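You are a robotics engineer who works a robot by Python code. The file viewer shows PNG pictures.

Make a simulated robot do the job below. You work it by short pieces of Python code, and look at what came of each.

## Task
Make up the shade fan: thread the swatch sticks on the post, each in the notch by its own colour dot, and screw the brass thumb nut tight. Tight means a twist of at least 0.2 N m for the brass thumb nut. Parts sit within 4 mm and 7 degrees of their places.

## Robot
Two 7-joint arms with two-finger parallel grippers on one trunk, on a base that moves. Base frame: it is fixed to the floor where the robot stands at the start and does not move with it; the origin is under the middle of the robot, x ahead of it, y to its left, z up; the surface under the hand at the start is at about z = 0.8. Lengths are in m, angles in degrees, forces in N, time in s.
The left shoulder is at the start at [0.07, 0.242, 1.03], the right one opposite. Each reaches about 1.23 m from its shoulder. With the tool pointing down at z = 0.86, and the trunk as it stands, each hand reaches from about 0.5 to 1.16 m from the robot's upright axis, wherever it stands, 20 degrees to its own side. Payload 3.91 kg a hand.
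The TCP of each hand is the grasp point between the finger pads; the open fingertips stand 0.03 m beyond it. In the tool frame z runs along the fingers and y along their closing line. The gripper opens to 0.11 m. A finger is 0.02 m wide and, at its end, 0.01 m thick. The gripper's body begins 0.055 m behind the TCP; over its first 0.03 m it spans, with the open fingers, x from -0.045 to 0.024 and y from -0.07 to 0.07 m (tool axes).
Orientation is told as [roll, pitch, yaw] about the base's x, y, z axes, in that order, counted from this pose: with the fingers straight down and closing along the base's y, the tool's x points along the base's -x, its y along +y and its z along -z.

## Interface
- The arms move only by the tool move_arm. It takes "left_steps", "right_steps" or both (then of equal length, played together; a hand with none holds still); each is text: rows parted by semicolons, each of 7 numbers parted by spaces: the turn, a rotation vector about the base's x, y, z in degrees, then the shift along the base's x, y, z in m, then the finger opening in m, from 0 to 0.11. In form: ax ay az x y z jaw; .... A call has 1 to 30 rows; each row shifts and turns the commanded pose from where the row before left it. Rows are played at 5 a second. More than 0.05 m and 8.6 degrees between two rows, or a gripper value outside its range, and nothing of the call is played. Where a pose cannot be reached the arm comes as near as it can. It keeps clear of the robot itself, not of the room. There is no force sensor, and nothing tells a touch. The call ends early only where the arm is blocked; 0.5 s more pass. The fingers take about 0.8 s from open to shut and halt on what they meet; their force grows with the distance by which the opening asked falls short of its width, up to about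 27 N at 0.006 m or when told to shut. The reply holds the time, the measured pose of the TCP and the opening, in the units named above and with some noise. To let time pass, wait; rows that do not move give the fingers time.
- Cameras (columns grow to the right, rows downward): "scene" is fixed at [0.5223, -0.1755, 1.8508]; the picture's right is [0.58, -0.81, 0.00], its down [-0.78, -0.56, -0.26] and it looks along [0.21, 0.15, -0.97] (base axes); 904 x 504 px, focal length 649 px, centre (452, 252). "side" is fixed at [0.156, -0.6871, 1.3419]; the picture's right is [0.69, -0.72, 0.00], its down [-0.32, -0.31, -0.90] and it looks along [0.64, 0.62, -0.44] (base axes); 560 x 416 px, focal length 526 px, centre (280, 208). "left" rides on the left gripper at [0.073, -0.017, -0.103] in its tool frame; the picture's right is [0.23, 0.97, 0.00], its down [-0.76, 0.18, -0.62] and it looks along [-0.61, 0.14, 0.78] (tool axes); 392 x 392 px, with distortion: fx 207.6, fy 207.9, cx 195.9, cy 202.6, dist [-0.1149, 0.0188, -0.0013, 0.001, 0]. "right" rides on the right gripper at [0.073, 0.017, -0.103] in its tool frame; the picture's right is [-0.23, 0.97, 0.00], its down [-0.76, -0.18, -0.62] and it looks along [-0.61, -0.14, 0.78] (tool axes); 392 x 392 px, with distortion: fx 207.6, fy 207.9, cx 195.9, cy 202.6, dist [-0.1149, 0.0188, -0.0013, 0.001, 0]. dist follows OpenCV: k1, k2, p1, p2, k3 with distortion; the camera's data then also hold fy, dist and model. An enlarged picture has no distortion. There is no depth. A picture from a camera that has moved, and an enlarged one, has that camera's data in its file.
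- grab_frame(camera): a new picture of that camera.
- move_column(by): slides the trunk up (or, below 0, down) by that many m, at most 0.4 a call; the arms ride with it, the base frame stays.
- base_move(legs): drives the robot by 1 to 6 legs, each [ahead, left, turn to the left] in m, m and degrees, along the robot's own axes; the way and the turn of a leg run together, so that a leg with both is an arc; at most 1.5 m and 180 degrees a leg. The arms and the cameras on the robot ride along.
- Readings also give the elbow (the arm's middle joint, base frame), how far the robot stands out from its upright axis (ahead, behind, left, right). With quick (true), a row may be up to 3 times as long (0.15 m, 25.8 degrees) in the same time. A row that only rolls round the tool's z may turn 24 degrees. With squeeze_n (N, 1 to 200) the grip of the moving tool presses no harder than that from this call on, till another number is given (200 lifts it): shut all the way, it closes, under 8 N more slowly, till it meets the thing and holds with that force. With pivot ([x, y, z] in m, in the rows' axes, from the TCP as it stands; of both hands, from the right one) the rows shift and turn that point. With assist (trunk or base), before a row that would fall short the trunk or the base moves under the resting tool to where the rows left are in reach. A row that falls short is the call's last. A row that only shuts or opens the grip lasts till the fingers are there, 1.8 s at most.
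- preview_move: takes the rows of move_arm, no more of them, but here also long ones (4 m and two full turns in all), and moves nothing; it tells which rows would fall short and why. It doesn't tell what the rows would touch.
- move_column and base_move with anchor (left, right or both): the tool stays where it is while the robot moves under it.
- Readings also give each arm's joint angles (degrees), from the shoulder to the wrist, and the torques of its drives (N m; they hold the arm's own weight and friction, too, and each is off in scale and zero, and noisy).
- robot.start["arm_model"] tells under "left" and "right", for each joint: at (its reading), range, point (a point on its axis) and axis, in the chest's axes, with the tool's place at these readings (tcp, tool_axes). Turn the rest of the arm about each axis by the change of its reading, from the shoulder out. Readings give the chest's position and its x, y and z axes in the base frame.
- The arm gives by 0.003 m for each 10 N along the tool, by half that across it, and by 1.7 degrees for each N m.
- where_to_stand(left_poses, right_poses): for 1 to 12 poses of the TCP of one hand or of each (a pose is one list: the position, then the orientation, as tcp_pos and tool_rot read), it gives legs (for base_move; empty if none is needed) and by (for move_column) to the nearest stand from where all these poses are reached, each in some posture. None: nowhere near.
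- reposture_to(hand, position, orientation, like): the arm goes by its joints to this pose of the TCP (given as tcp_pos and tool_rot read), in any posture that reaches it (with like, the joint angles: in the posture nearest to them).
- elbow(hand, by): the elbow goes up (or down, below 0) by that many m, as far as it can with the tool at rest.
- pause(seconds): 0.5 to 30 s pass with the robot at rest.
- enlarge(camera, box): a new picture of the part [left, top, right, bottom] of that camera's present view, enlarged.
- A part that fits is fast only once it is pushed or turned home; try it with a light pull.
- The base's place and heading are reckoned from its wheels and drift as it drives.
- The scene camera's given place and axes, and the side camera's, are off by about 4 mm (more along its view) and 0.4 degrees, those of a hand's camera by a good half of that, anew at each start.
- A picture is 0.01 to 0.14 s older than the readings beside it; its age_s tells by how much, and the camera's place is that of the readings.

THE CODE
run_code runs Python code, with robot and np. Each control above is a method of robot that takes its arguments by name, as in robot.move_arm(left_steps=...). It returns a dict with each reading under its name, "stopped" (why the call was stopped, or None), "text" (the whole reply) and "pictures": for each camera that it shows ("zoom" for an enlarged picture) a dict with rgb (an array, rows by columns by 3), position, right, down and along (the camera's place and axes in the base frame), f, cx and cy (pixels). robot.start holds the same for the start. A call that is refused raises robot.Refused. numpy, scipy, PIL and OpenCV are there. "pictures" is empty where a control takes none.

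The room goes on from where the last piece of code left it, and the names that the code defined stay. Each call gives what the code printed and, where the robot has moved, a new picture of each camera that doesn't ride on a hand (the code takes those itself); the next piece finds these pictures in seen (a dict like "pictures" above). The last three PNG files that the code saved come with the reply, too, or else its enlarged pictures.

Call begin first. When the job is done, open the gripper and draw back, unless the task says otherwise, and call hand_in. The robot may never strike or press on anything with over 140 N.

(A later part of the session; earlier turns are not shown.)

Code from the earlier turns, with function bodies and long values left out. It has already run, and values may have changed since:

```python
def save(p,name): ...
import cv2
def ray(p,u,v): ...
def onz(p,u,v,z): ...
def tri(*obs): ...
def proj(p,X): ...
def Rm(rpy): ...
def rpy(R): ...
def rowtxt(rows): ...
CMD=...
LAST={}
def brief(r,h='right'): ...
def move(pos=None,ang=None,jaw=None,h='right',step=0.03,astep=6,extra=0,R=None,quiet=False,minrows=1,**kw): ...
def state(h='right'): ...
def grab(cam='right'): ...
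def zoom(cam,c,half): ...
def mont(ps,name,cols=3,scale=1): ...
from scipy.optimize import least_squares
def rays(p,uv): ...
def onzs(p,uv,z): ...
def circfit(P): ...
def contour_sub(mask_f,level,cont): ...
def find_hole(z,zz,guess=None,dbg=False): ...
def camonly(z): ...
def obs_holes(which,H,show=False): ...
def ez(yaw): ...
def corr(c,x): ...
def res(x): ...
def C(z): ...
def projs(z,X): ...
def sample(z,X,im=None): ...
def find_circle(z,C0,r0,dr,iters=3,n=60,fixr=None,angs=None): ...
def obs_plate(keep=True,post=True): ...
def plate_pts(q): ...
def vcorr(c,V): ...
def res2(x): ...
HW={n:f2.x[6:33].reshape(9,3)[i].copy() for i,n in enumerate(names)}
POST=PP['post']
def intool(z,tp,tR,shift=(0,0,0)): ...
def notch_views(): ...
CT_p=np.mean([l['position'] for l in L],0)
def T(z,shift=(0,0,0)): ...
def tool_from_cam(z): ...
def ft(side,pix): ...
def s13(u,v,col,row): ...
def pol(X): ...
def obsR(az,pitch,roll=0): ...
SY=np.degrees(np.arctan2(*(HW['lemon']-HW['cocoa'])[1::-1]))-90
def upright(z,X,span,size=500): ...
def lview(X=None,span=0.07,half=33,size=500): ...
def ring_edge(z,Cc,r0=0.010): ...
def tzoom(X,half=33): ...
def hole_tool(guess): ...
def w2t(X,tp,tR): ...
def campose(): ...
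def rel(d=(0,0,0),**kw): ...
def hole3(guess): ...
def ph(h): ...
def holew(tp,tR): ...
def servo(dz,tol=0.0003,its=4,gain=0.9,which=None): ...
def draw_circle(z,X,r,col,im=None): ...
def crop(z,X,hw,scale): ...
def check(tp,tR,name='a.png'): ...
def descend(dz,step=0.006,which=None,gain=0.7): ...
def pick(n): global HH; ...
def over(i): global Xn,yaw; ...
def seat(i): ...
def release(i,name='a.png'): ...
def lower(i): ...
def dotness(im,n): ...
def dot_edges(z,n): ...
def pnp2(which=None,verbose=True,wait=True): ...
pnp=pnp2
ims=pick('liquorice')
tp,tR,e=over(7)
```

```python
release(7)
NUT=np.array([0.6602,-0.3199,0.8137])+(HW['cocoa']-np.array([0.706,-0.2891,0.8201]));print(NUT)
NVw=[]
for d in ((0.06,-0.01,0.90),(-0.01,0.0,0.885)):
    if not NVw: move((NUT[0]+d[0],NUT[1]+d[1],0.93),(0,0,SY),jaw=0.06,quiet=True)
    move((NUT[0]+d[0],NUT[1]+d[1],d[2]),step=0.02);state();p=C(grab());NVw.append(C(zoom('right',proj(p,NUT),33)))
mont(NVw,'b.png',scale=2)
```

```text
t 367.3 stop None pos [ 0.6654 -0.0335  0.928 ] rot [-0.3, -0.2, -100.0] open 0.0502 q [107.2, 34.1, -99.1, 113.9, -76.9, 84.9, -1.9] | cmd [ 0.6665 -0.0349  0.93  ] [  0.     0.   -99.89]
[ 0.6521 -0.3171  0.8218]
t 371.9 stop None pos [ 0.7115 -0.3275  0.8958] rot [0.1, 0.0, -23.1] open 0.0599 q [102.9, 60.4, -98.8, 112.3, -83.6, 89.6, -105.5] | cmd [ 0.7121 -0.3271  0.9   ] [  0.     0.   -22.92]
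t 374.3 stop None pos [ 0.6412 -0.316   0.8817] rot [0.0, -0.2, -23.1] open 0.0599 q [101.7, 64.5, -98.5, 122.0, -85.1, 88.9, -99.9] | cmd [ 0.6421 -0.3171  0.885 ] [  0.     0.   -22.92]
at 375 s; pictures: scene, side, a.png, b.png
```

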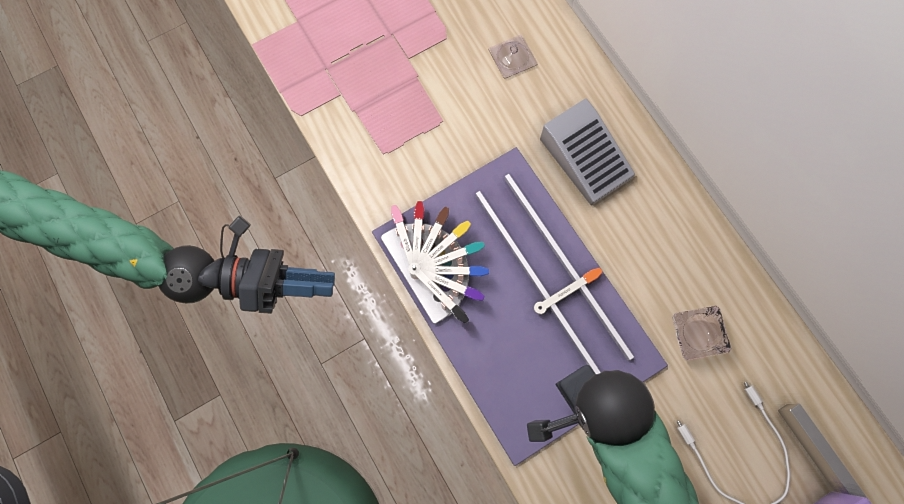

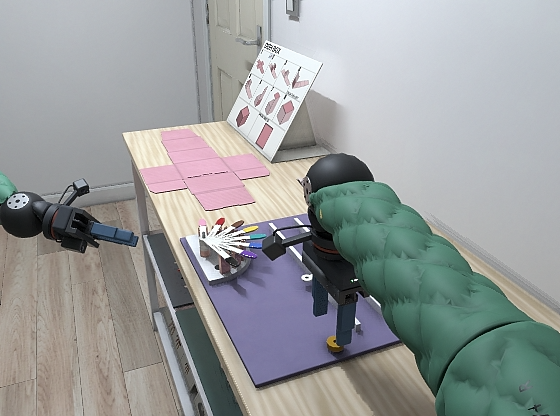

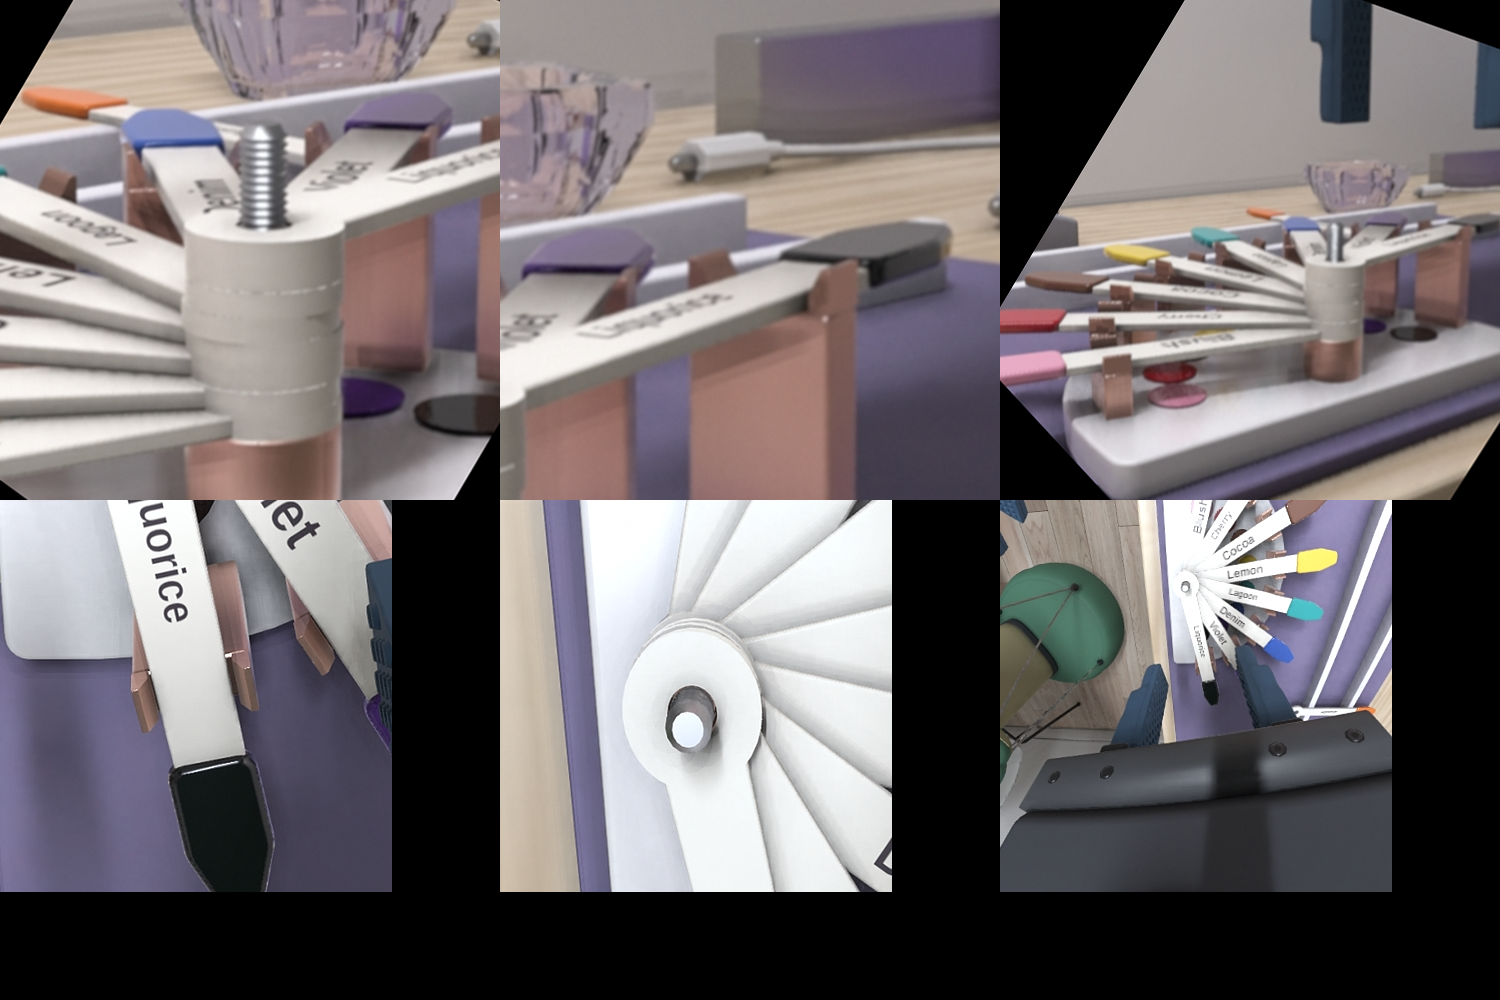

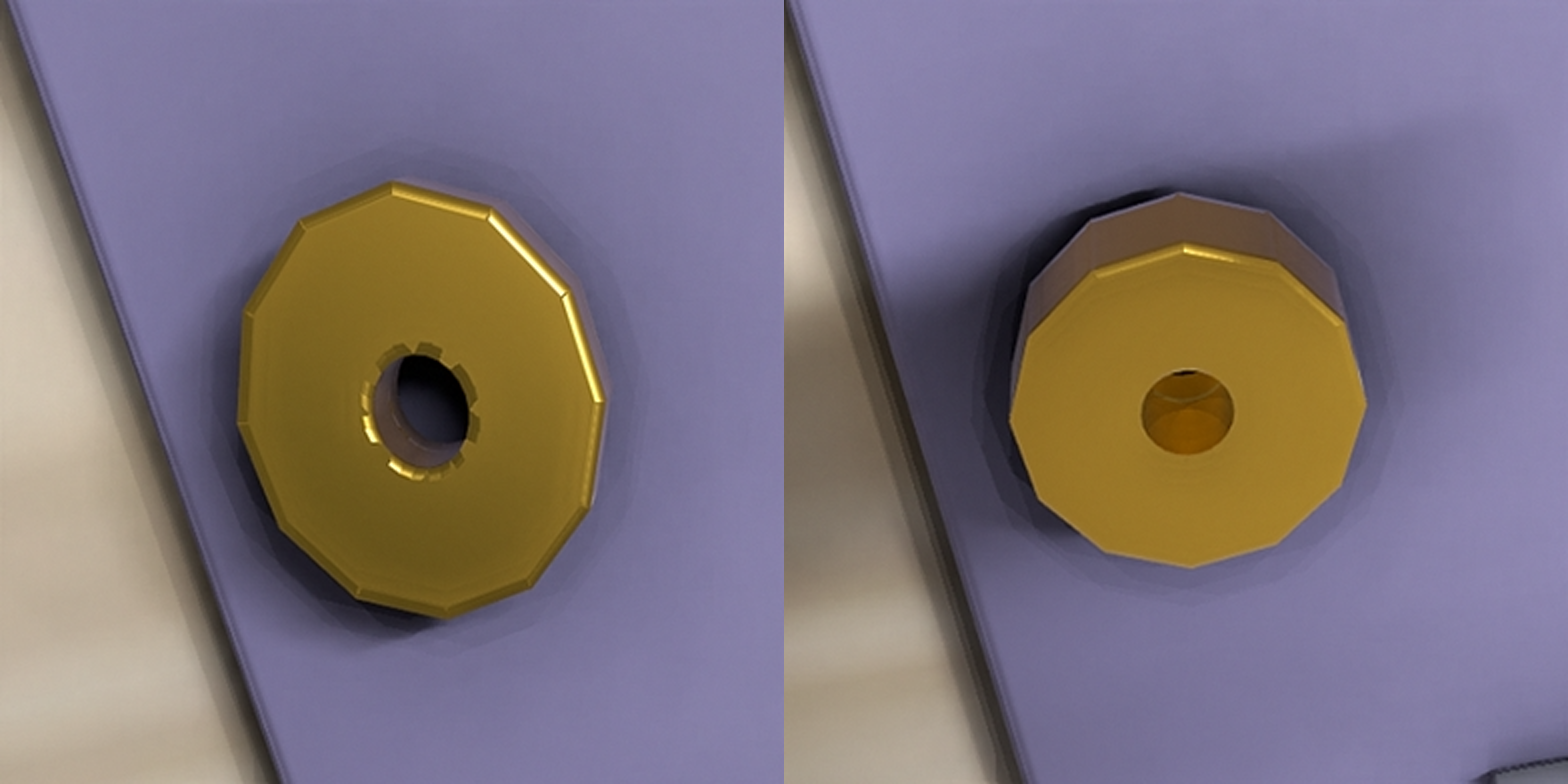

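```python
v1=np.array([(392,181),(493,205),(571,290),(607,403),(592,508),(532,589),(447,619),(355,598),(279,532),(237,424),(244,313),(301,220)])/2-0.25
v2=(np.array([(1185,243),(1283,260),(1346,324),(1367,402),(1341,488),(1277,548),(1194,568),(1105,553),(1038,499),(1010,418),(1030,334),(1094,268)])-[784,0])/2-0.25
Vs=np.array([tri((NVw[0],*a_),(NVw[1],*b_))[0] for a_,b_ in zip(v1,v2)]);print(Vs.mean(0),Vs[:,2].std())
zt=Vs[:,2].mean()
for z_,vv in ((NVw[0],v1),(NVw[1],v2)):
    P=onzs(z_,vv,zt);c=P.mean(0);an=np.degrees(np.arctan2(P[:,1]-c[1],P[:,0]-c[0]));print(c,np.linalg.norm(P-c,axis=1).mean(),np.round(an%30,1))
for uv,k in (((1181,192),0),((1270,211),1),((1092,220),11)):
    o,d=ray(NVw[1],(uv[0]-784)/2-.25,uv[1]/2-.25);t_=((P[k,:2]-o[:2])@d[:2])/(d[:2]@d[:2]);print('bottom z',(o+t_*d))
print('hole dia',np.linalg.norm(onz(NVw[1],(1142-784)/2,413/2,zt)-onz(NVw[1],(1235-784)/2,411/2,zt)))
mont([upright(zoom('left',proj(grab('left'),NUT),33),NUT,0.06),robot.enlarge(camera='side',box=[305,315,375,367])['pictures']['zoom']],'a.png')
```

```text
[ 0.653  -0.3163  0.8226] 0.0005298497766129751
[ 0.6531 -0.316   0.8226] 0.012978713364551107 [26.6 26.8 26.7 26.3 27.4 26.5 26.5 26.1 27.2 26.6 27.2 26.2]
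[ 0.653  -0.3166  0.8226] 0.013102994283196433 [26.8 25.9 26.1 27.6 25.6 25.7 27.2 26.6 26.5 25.7 25.7 26. ]
bottom z [ 0.6421 -0.3095  0.8136]
bottom z [ 0.647  -0.305   0.8138]
bottom z [ 0.6398 -0.3157  0.8142]
hole dia 0.006783011611304976
at 375 s; pictures: a.png
```

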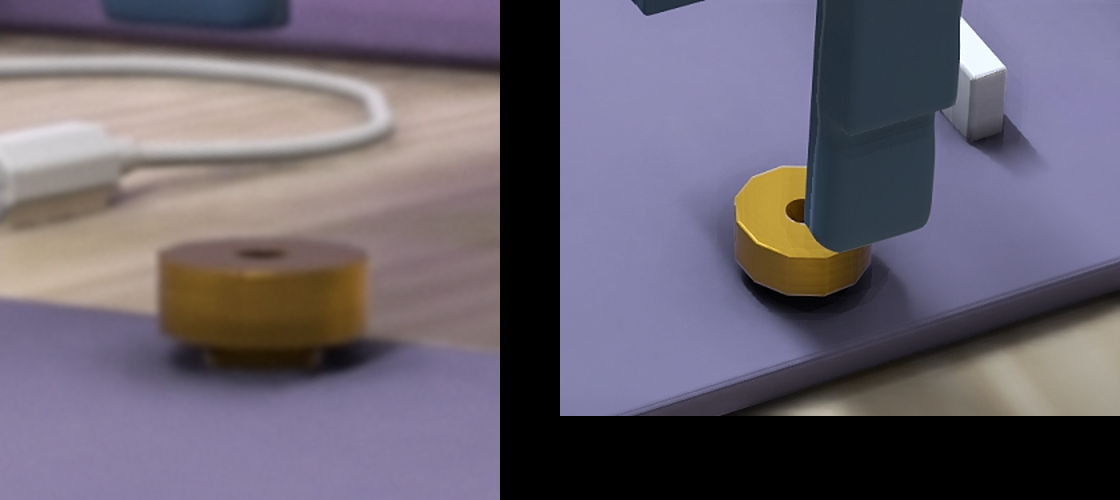

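```python
NUT=np.array([0.6530,-0.3163,0.8230]);NT=np.array([0.0003,0.0005,0.0195]);NR=0.0130
def nut_fit(z,X,ph0):
    """fit the 12-gon's silhouette (top face) in frame of z; returns centre, R, phase"""
    im=np.asarray(z['rgb']).astype(np.float32);yl=(im[...,0]+im[...,1])/2-im[...,2];yl=yl/(im.sum(2)/3+15)
    pts=[];rr=np.linspace(0.009,0.017,121)
    for a in np.linspace(0,2*np.pi,180,endpoint=False):
        e=np.array([np.cos(a),np.sin(a),0]);pr=sample(z,X+rr[:,None]*e,yl)
        if np.isnan(pr).any(): continue
        top=np.median(pr[:10])
        if top<0.4: continue
        idx=np.where(pr<0.62*top)[0]
        if len(idx)==0: continue
        pts.append(X+rr[idx[0]]*e)
    pts=np.array(pts)
    def rs(q):
        d=pts[:,:2]-q[:2];an=(np.arctan2(d[:,1],d[:,0])-q[3])%(np.pi/6)-np.pi/12
        return (np.linalg.norm(d,axis=1)*np.cos(an)-q[2]*np.cos(np.pi/12))*1000
    best=min((least_squares(rs,[*X[:2],NR,np.radians(p_)],loss='cauchy',f_scale=0.08,x_scale=[1e-3,1e-3,1e-3,0.1]) for p_ in (ph0,ph0+10,ph0-10)),key=lambda f:f.cost)
    return best.x,float(np.mean(np.abs(best.fun)<0.12)),len(pts)
def draw_nut(z,X,ph,R=NR,im=None):
    im=np.ascontiguousarray(np.asarray(z['rgb']).astype(np.uint8).copy()) if im is None else im
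    a=ph+np.arange(12)*np.pi/6
    for u,v in projs(z,X+R*np.c_[np.cos(a),np.sin(a),0*a]): cv2.circle(im,(int(round(u)),int(round(v))),2,(255,0,0),-1)
    return draw_circle(z,X,0.0034,(0,255,255),im)
def nut_tool(g):
    z=tzoom(g);q,fr,n_=nut_fit(z,np.array(g),15);X=np.array([*q[:2],g[2]]);q,fr,n_=nut_fit(z,X,np.degrees(q[3]));X=np.array([*q[:2],g[2]])
    X3=CT_p+(X-CT_p)*NR/q[2]
    print('nut',np.round(X*1000,2),'R %.2f phase %.1f inl %.2f n %d'%(q[2]*1000,np.degrees(q[3])%30,fr,n_),'by size',np.round(X3*1000,2))
    return X,X3,q,draw_nut(crop(z,X,125,2.5),X,q[3],q[2])
pos=NUT+[0.001,0,0.0195+0.02];move([*pos[:2],0.885],(0,0,-18.5),jaw=0.042,quiet=True);move(pos+[0,0,0.003],step=0.01)
tp,tR=campose();g=w2t(NUT,tp,tR);print(g);X,X3,q,im1=nut_tool(g)
d=tR@(X-NT);d[2]+=0.008;rel(d,step=0.005)
tp,tR=campose();g=w2t(NUT,tp,tR);print(g);X,X3,q,im2=nut_tool(g)
mont([im1,im2],'a.png')
```

```text
t 377.2 stop None pos [ 0.6533 -0.314   0.8626] rot [0.0, 0.1, -18.6] open 0.042 q [99.8, 63.6, -98.7, 120.6, -86.6, 87.7, -104.7] | cmd [ 0.654  -0.3163  0.8655] [  0.    0.  -18.5]
[-0.0011 -0.0026  0.0392]
nut [ 0.21 -2.31 39.22] R 12.94 phase 14.7 inl 0.86 n 180 by size [-0.1  -2.38 39.83]
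t 378.7 stop None pos [ 0.6505 -0.3175  0.8511] rot [0.0, 0.1, -18.6] open 0.042 q [98.9, 64.0, -98.9, 120.8, -87.4, 87.1, -105.0] | cmd [ 0.6532 -0.319   0.8538] [  0.    0.  -18.5]
[-0.0002  0.002   0.0288]
nut [-0.01  1.46 28.8 ] R 13.01 phase 14.6 inl 0.84 n 180 by size [ 0.04  1.47 28.71]
at 379 s; pictures: scene, side, a.png
```

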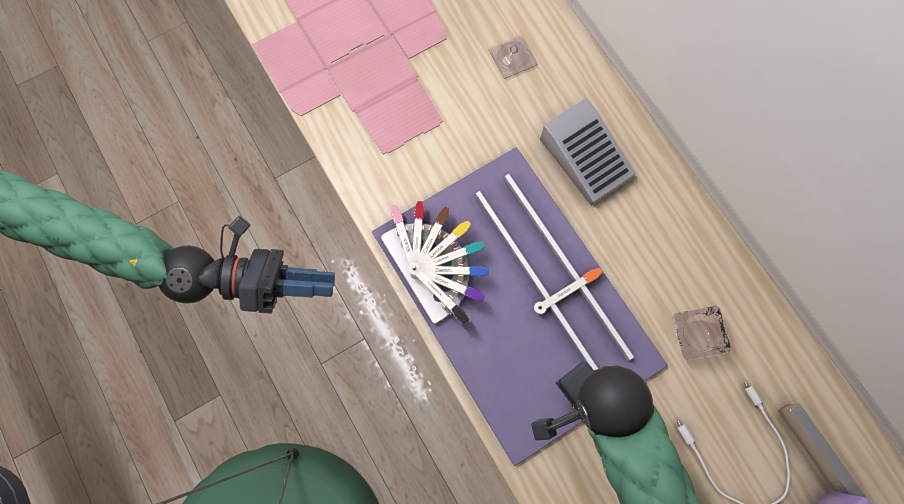

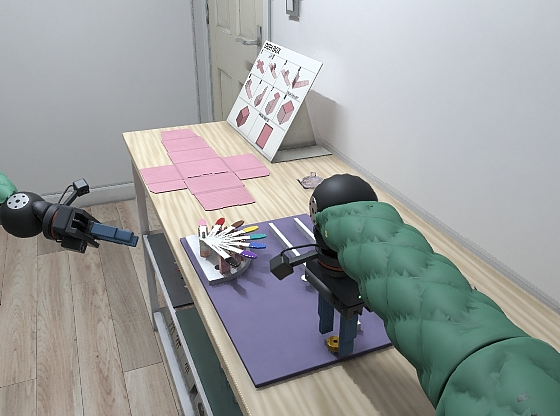

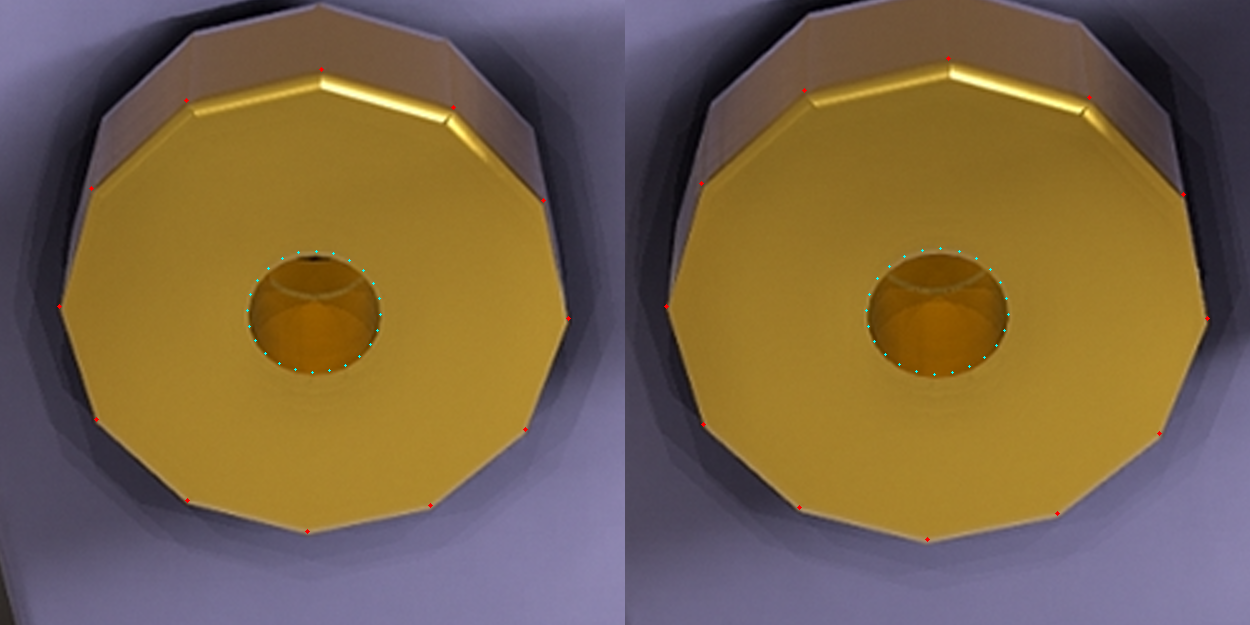

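```python
rel(tR@(X3-NT)+[0.0005,0,0],step=0.003);tp,tR=campose();g=w2t(NUT,tp,tR);print(g);X,X3,q,im1=nut_tool(g)
if abs(X3[0]-NT[0])>0.0008 or abs(X3[2]-NT[2])>0.0009:
    rel(tR@(X3-NT));tp,tR=campose();g=w2t(NUT,tp,tR);print(g);X,X3,q,im1=nut_tool(g)
assert np.linalg.norm(X3-NT)<0.003
move(jaw=0.030,extra=1,quiet=True);move(jaw=0.0,extra=2,squeeze_n=20)
rel((0,0,0.012),step=0.004);state();X,X3,q,im2=nut_tool(X3*[1,0,1]+[0,0.0005,0])
pos=CMD['right'][0].copy();pos[2]=0.93;move(pos,step=0.02);state();X,X3,q,im3=nut_tool(X3)
mont([im1,im2,im3],'a.png')
```

```text
t 380.5 stop None pos [ 0.6537 -0.3175  0.842 ] rot [0.0, 0.0, -18.6] open 0.042 q [98.1, 63.8, -99.2, 120.7, -88.2, 86.4, -104.9] | cmd [ 0.6542 -0.3182  0.8446] [  0.    0.  -18.5]
[ 0.0007 -0.0004  0.018 ]
nut [ 1.6   0.74 17.97] R 12.91 phase 14.8 inl 0.81 n 180 by size [ 1.11  0.64 18.82]
t 381.4 stop None pos [ 0.6519 -0.3163  0.842 ] rot [0.0, 0.0, -18.6] open 0.042 q [98.1, 63.8, -99.1, 120.8, -88.2, 86.4, -104.8] | cmd [ 0.6535 -0.3178  0.8453] [  0.    0.  -18.5]
[-0.001  -0.0011  0.0199]
nut [-0.49  0.   19.89] R 13.05 phase 14.7 inl 0.82 n 180 by size [-0.21  0.06 19.43]
t 383.9 stop None pos [ 0.651  -0.315   0.8429] rot [-0.1, 0.2, -18.6] open 0.0235 q [98.1, 63.8, -99.0, 120.7, -88.0, 86.6, -104.9] | cmd [ 0.6535 -0.3178  0.8453] [  0.    0.  -18.5]
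t 385.2 stop None pos [ 0.6541 -0.3167  0.8549] rot [-0.1, 0.3, -18.6] open 0.0235 q [101.0, 63.7, -100.4, 120.5, -86.1, 87.1, -105.1] | cmd [ 0.6535 -0.3178  0.8573] [  0.    0.  -18.5]
nut [ 0.47  0.68 19.43] R 13.03 phase 9.3 inl 0.58 n 180 by size [ 0.65  0.71 19.13]
t 386.9 stop None pos [ 0.6531 -0.3154  0.9281] rot [-0.1, 0.3, -18.6] open 0.0235 q [106.1, 63.2, -97.8, 119.5, -80.5, 92.2, -105.4] | cmd [ 0.6535 -0.3178  0.93  ] [  0.    0.  -18.5]
nut [ 0.55  0.67 19.13] R 12.93 phase 10.2 inl 0.52 n 180 by size [ 0.16  0.6  19.8 ]
at 387 s; pictures: scene, side, a.png
```

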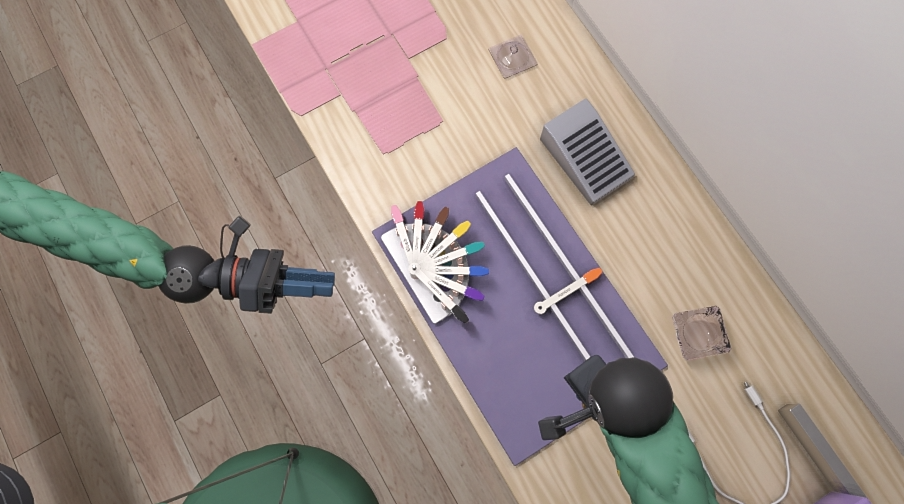

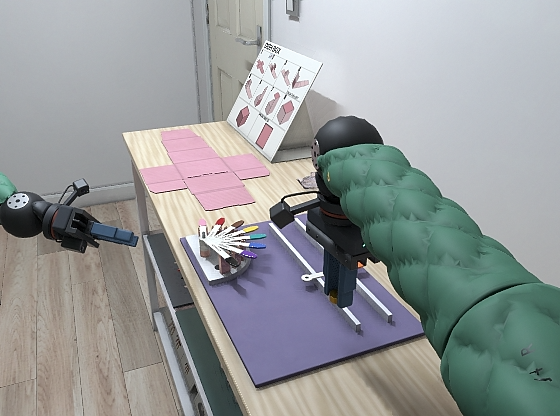

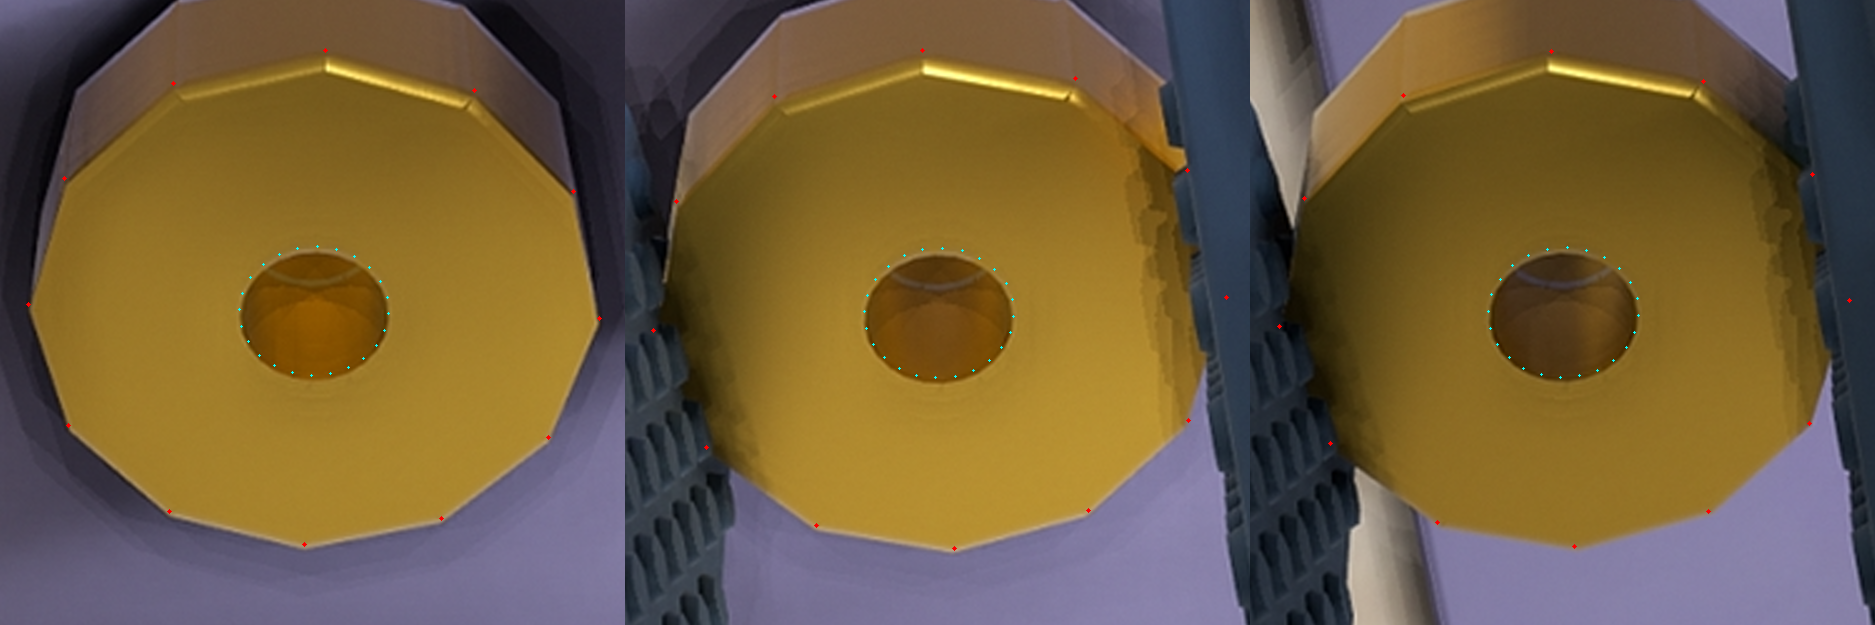

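```python
HH=np.array([0.0004,0.00065,0.0325])   # centre of the nut's underside, in the tool
yaw=40
tgt=POST+np.array([0,0,0.010])-Rm((0,0,yaw))@HH+[0.001,-0.001,0.002]
move([*tgt[:2],0.935],(0,0,yaw),quiet=True);move(tgt,step=0.01)
tp,tR,k=pnp();print(rpy(tR),(holew(tp,tR)-POST)*1000)
z=tzoom(w2t(POST,tp,tR))
mont([grab(),draw_circle(z,w2t(POST-[0,0,0.012],tp,tR),0.0095,(255,0,0)),lview(POST,0.06)],'a.png')
```

```text
t 391.7 stop None pos [0.6736 0.0131 0.9161] rot [-0.2, -0.3, 39.9] open 0.0235 q [101.2, 29.5, -93.4, 111.2, -81.0, 88.2, -138.6] | cmd [0.6753 0.0124 0.9167] [ 0.  0. 40.]
pnp2 {'lemon': 7, 'lagoon': 14, 'denim': 19, 'violet': 29, 'liquorice': 61} inl 107 shift [-0.08 -1.07  0.24] rms 0.042
[-0.1629 -0.2914 39.8151] [-0.6974  0.6291 11.1703]
at 392 s; pictures: scene, side, a.png
```

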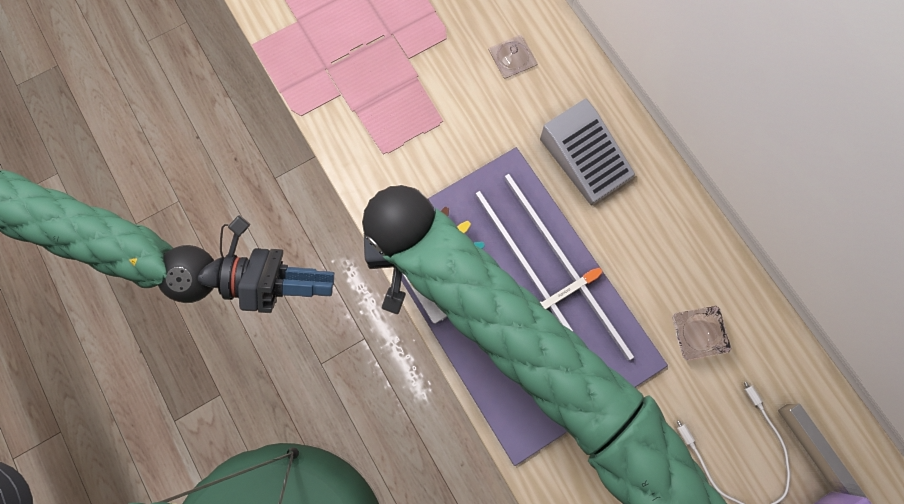

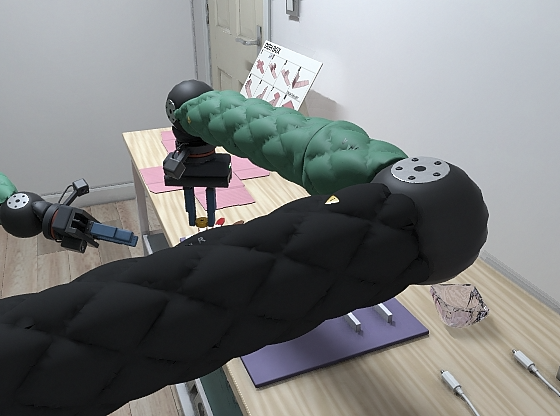

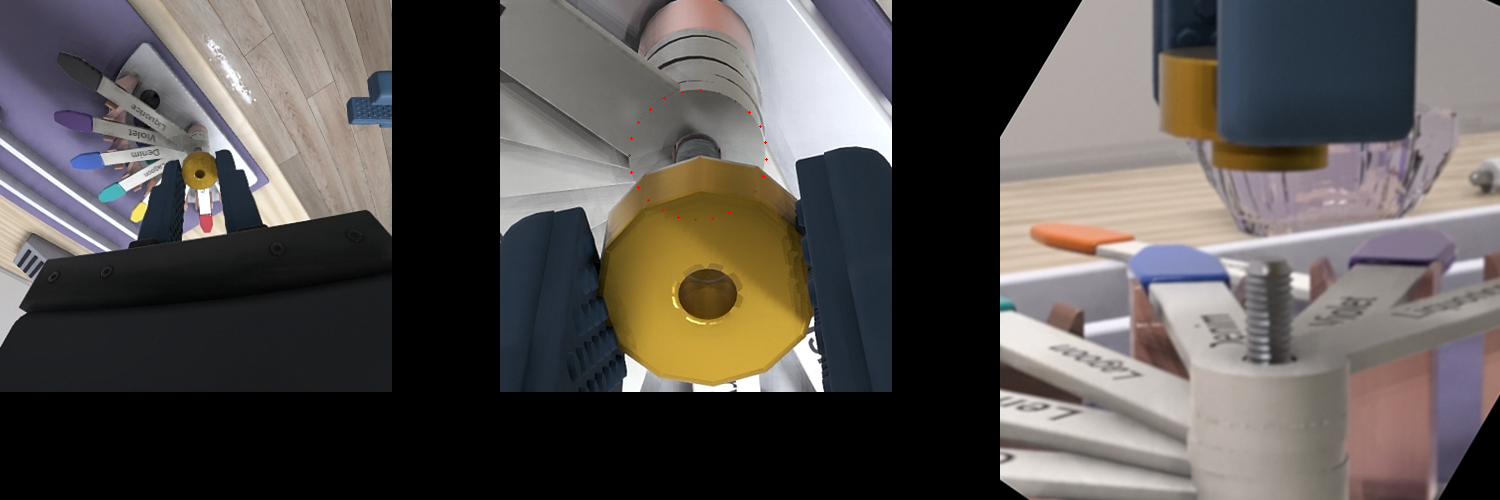

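```python
HH[2]=0.032
tp,tR,e=servo(0.002,tol=0.0003,its=6,gain=0.7)
z=tzoom(w2t(POST,tp,tR))
print(LAST['r']['text'])
mont([draw_circle(z,w2t(POST-[0,0,0.012],tp,tR),0.0095,(255,0,0)),lview(POST,0.05)],'a.png')
```

```text
err [-0.72  0.62  9.69] rpy [-0.16 -0.29 39.82] dots 108
  err [0.41 0.37 2.47] rpy [-0.19 -0.24 39.88] dots 102
  err [0.4  0.6  0.29] rpy [-0.23 -0.3  39.78] dots 98
  err [ 0.38 -0.39 -0.15] rpy [-0.22 -0.19 39.85] dots 102
  err [ 0.45 -0.53 -0.48] rpy [-0.22 -0.19 39.86] dots 98
  err [ 0.45 -0.52 -0.48] rpy [-0.22 -0.19 39.86] dots 102
t: 397.6
left_tcp_pos: [0.5647, 0.127, 0.8606]
left_tool_rot: [78.9, 44.5, -154.9]
left_opening: 0.0205
left_joint angles: [95.7, 69.1, -117.4, 142.2, -37.2, -18.9, -21.4]
left_joint torques: [25.59, -1.94, 12.2, 3.44, -0.21, -0.14, -0.34]
left_elbow: [0.2958, 0.7378, 1.0325]
right_tcp_pos: [0.6739, 0.0127, 0.9059]
right_tool_rot: [-0.2, -0.3, 39.9]
right_opening: 0.0235
right_joint angles: [100.5, 29.6, -93.8, 111.2, -81.7, 87.8, -138.6]
right_joint torques: [44.37, 1.86, 22.46, -2.42, -0.03, 0.35, -0.06]
right_elbow: [0.5515, -0.4769, 1.1131]
trunk travel left (down, up): [-0.472, 0.468]
robot x, y, heading: [-0.004, -0.0034, -0.1]
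stands out: [0.728, 0.27, 0.822, 0.552]
chest position: [0.0071, 0.0025, 1.0261]
chest axes: [[1.0, 0.0, -0.0085], [0.0, 1.0, -0.0022], [0.0085, 0.0022, 1.0]]
at 398 s; pictures: scene, side, a.png
```

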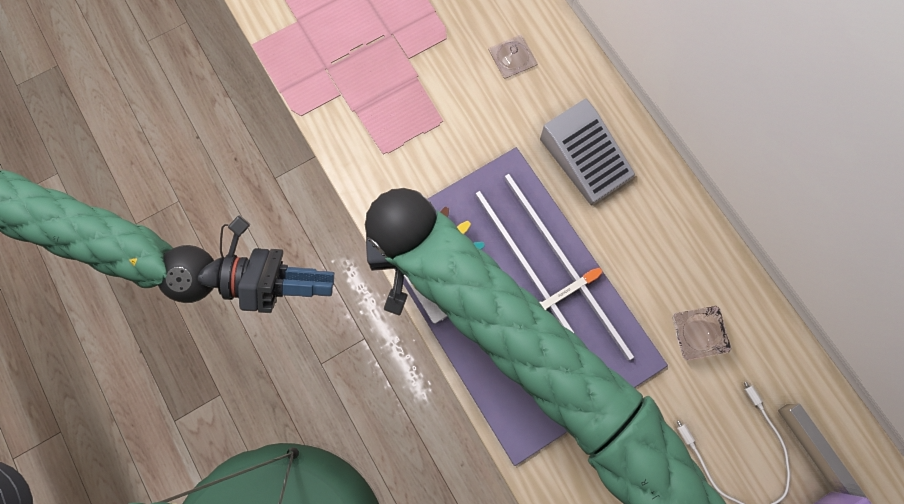

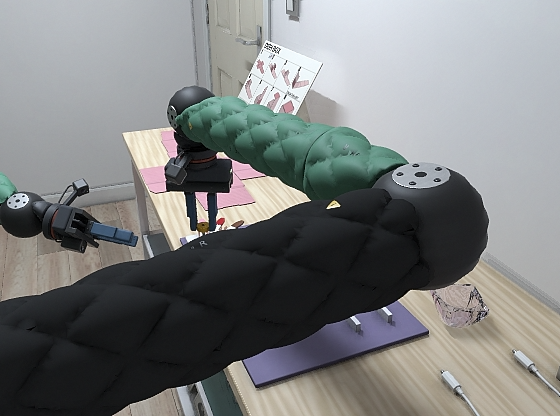

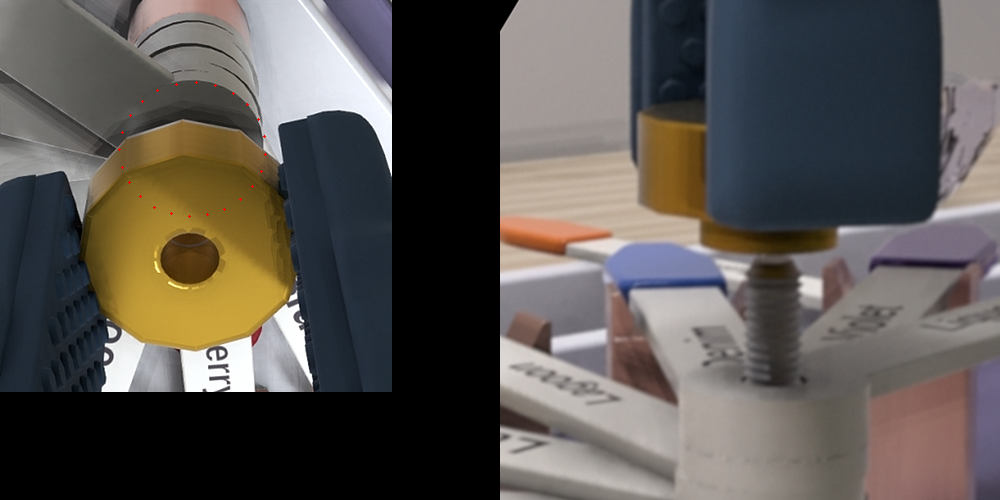

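```python
def tq(n=1):
    o=[]
    for k in range(n): r=robot.pause(seconds=0.5);o.append(r['right_joint torques'])
    LAST['r']=r;return np.mean(o,0)
def nstat(tag=''):
    tp,tR,nn=pnp(verbose=False);e=holew(tp,tR)-POST;r=LAST['r']
    print(tag,'nut',np.round(e*1000,2),'rpy',np.round(rpy(tR),2),'cmd',np.round(CMD['right'][0]*1000,1),round(rpy(CMD['right'][1])[2],1),'read',np.round(np.array(r['right_tcp_pos'])*1000,1),'tq',r['right_joint torques'],'op',r['right_opening'],nn)
    return tp,tR,e
ims=[]
for k in range(4):
    rel((-0.5*e[0],-0.5*e[1],-0.0015),quiet=True);tp,tR,e=nstat();ims.append(lview(POST,0.05))
mont(ims,'a.png',cols=4)
```

```text
nut [-0.16  0.68  0.35] rpy [-0.31 -0.25 39.86] cmd [674.4  12.2 906.7] 40.0 read [673.2  13.6 903.3] tq [44.87, 1.22, 22.39, -2.28, 0.08, 0.38, 0.0] op 0.0235 110
 nut [ 0.36 -0.36 -0.85] rpy [-0.17 -0.28 39.83] cmd [674.5  11.8 905.2] 40.0 read [673.4  13.  902.5] tq [44.89, 0.67, 23.18, -1.52, 0.08, 0.33, 0.03] op 0.0235 114
 nut [ 0.43 -0.01 -2.59] rpy [-0.29 -0.21 39.83] cmd [674.3  12.  903.7] 40.0 read [674.1  12.6 902.9] tq [44.81, 1.41, 23.5, -1.74, -0.09, 0.39, -0.06] op 0.0235 117
 nut [-0.04  0.56 -3.85] rpy [-0.29 -0.15 39.85] cmd [674.1  12.  902.2] 40.0 read [673.7  13.5 899.4] tq [44.6, 0.21, 23.26, -1.83, -0.07, -0.14, 0.02] op 0.0235 117
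at 402 s; pictures: scene, side, a.png
```

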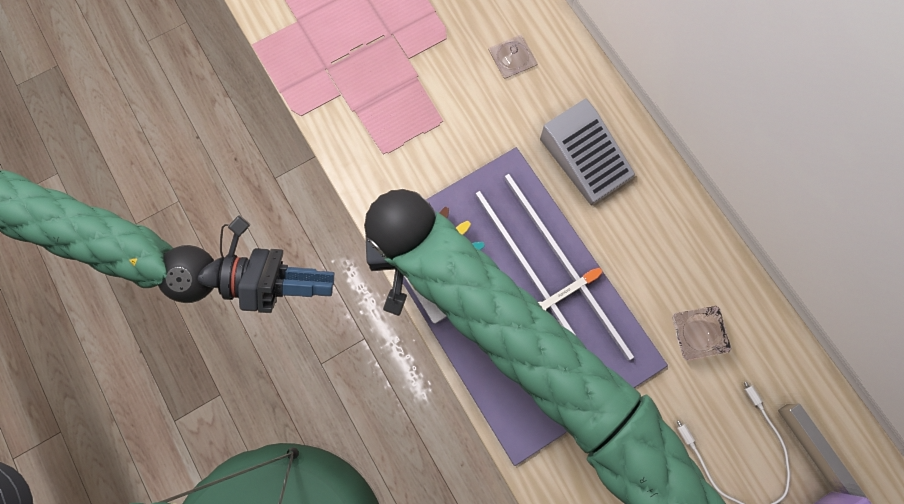

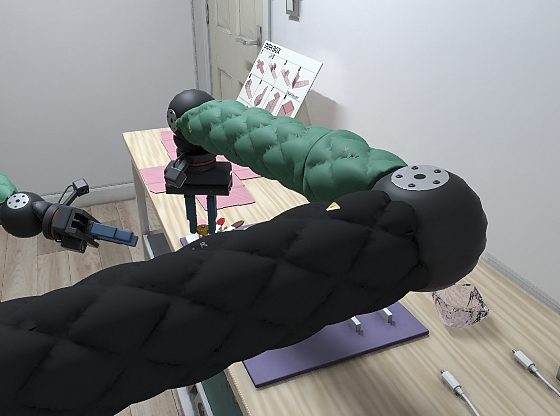

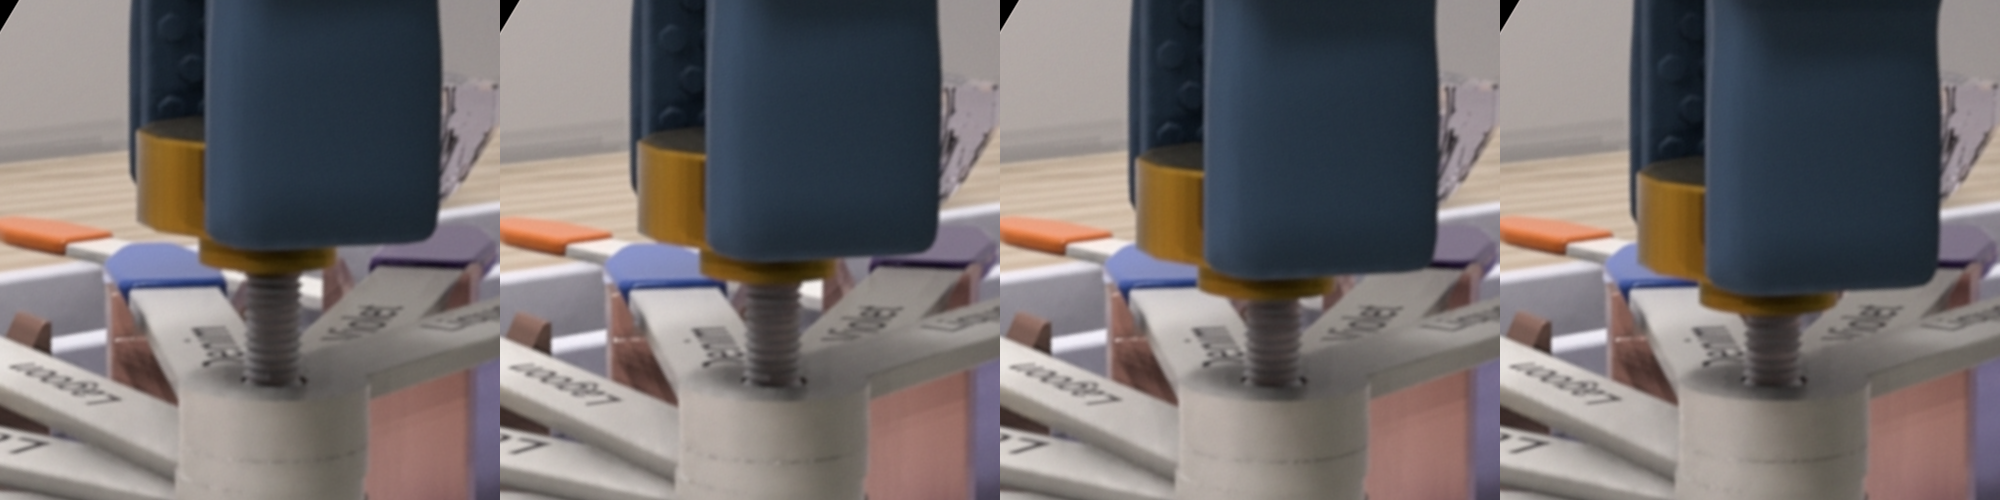

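```python
ims=[];z0=e[2]-CMD['right'][0][2]
for k in range(4):
    rel((-0.3*e[0],-0.3*e[1],-0.001),quiet=True);tp,tR,e=nstat();ims.append(lview(POST,0.05))
    lag=e[2]-CMD['right'][0][2]-z0;print('lag',round(lag*1000,2))
    if lag>0.0012: break
X,X3,q,im=nut_tool(np.array([0.0004,0.00065,0.0194]))
mont(ims,'a.png',cols=4);mont([im],'b.png')
```

```text
nut [ 0.19 -0.12 -4.96] rpy [-0.2  -0.23 39.88] cmd [674.1  11.9 901.2] 40.0 read [674.2  13.7 900.2] tq [44.69, 0.67, 23.12, -1.46, -0.02, 0.37, -0.11] op 0.0235 119
lag -0.11
 nut [-0.23 -0.2  -5.92] rpy [-0.17 -0.24 39.84] cmd [674.1  11.9 900.2] 40.0 read [672.8  12.9 897.8] tq [44.91, 1.75, 22.5, -2.16, 0.07, 0.39, 0.07] op 0.0235 122
lag -0.07
 nut [ 0.03  0.2  -7.03] rpy [-0.2  -0.22 39.87] cmd [674.1  12.  899.2] 40.0 read [674.1  13.  897.6] tq [44.92, 1.21, 22.72, -1.69, -0.09, 0.44, -0.02] op 0.0235 125
lag -0.18
 nut [ 0.04  0.22 -7.53] rpy [-0.22 -0.16 39.87] cmd [674.1  11.9 898.2] 40.0 read [674.2  11.4 896.3] tq [44.62, 0.23, 23.08, -2.25, -0.05, 0.05, 0.0] op 0.0235 125
lag 0.32
nut [ 0.43  0.66 19.4 ] R 12.95 phase 9.7 inl 0.49 n 180 by size [ 0.13  0.6  19.91]
at 406 s; pictures: scene, side, a.png, b.png
```

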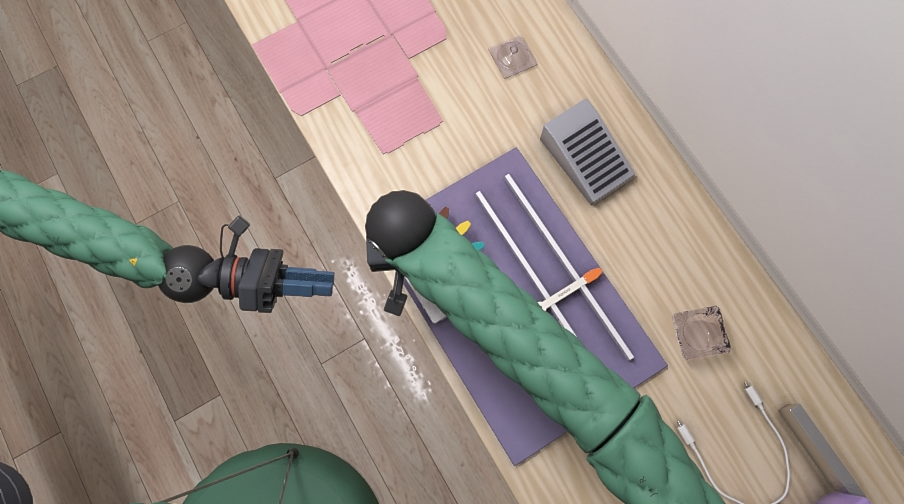

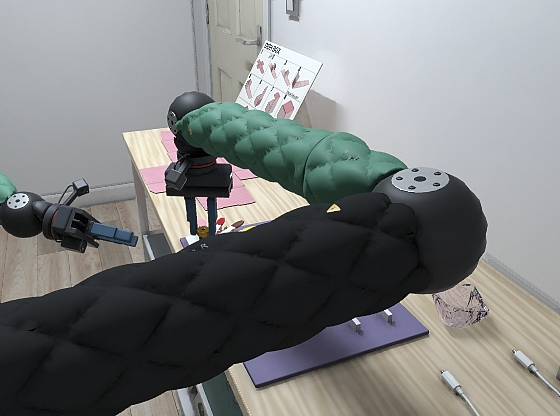

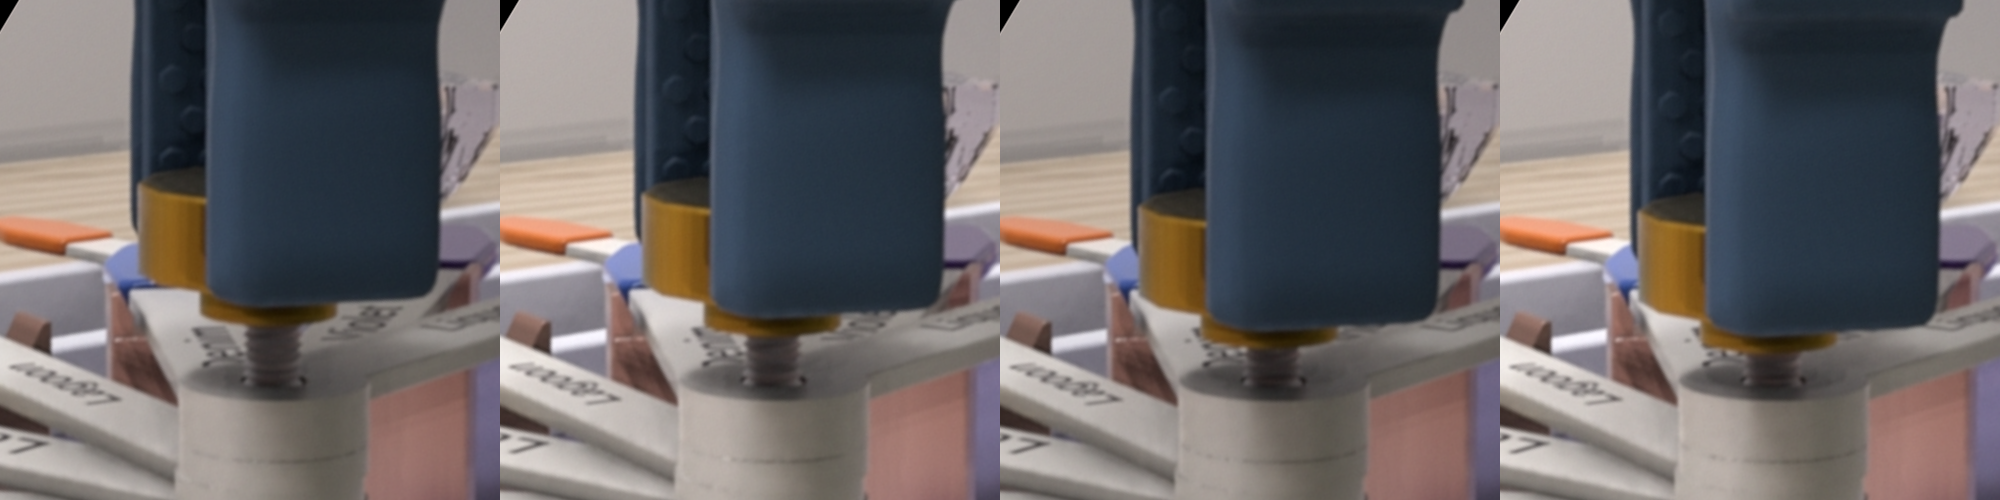

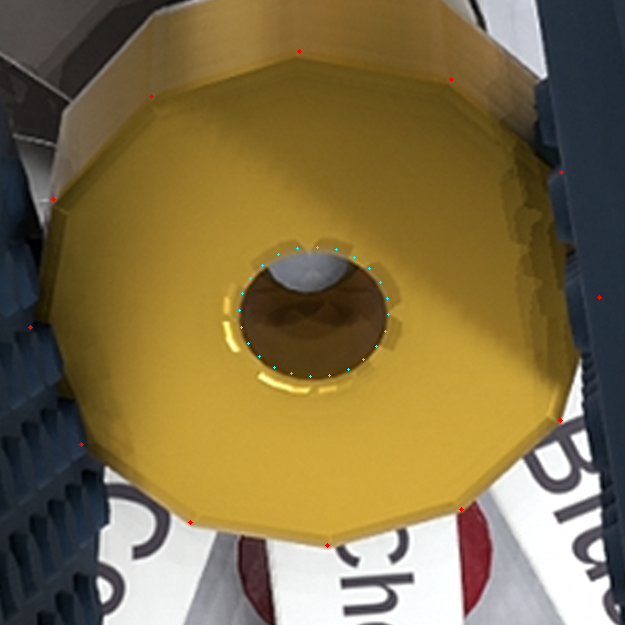

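```python
ims=[]
for k in range(2):
    rel((0,0,-0.0008),quiet=True);tp,tR,e=nstat();ims.append(lview(POST,0.05))
    lag=e[2]-CMD['right'][0][2]-z0;print('lag',round(lag*1000,2))
    if lag>0.001: break
X,X3,q,im=nut_tool(np.array([0.0004,0.00065,0.0194]))
mont(ims+[im],'a.png',cols=4);print(tq(4))
```

```text
nut [-0.16 -0.05 -8.96] rpy [-0.26 -0.11 39.99] cmd [674.1  11.9 897.4] 40.0 read [673.5  13.1 894.8] tq [44.78, 0.31, 23.73, -2.38, -0.18, -0.1, 0.03] op 0.0235 133
lag -0.3
 nut [-0.19 -0.11 -8.91] rpy [-0.26 -0.01 39.98] cmd [674.1  11.9 896.6] 40.0 read [673.6  13.1 894.8] tq [44.99, 2.1, 22.06, -3.32, -0.45, 0.56, 0.0] op 0.0235 132
lag 0.54
nut [ 0.51  0.69 19.4 ] R 12.95 phase 9.7 inl 0.49 n 180 by size [ 0.25  0.64 19.85]
[44.3575  2.49   22.1625 -3.3575 -0.555   0.5375 -0.0425]
at 410 s; pictures: scene, side, a.png
```

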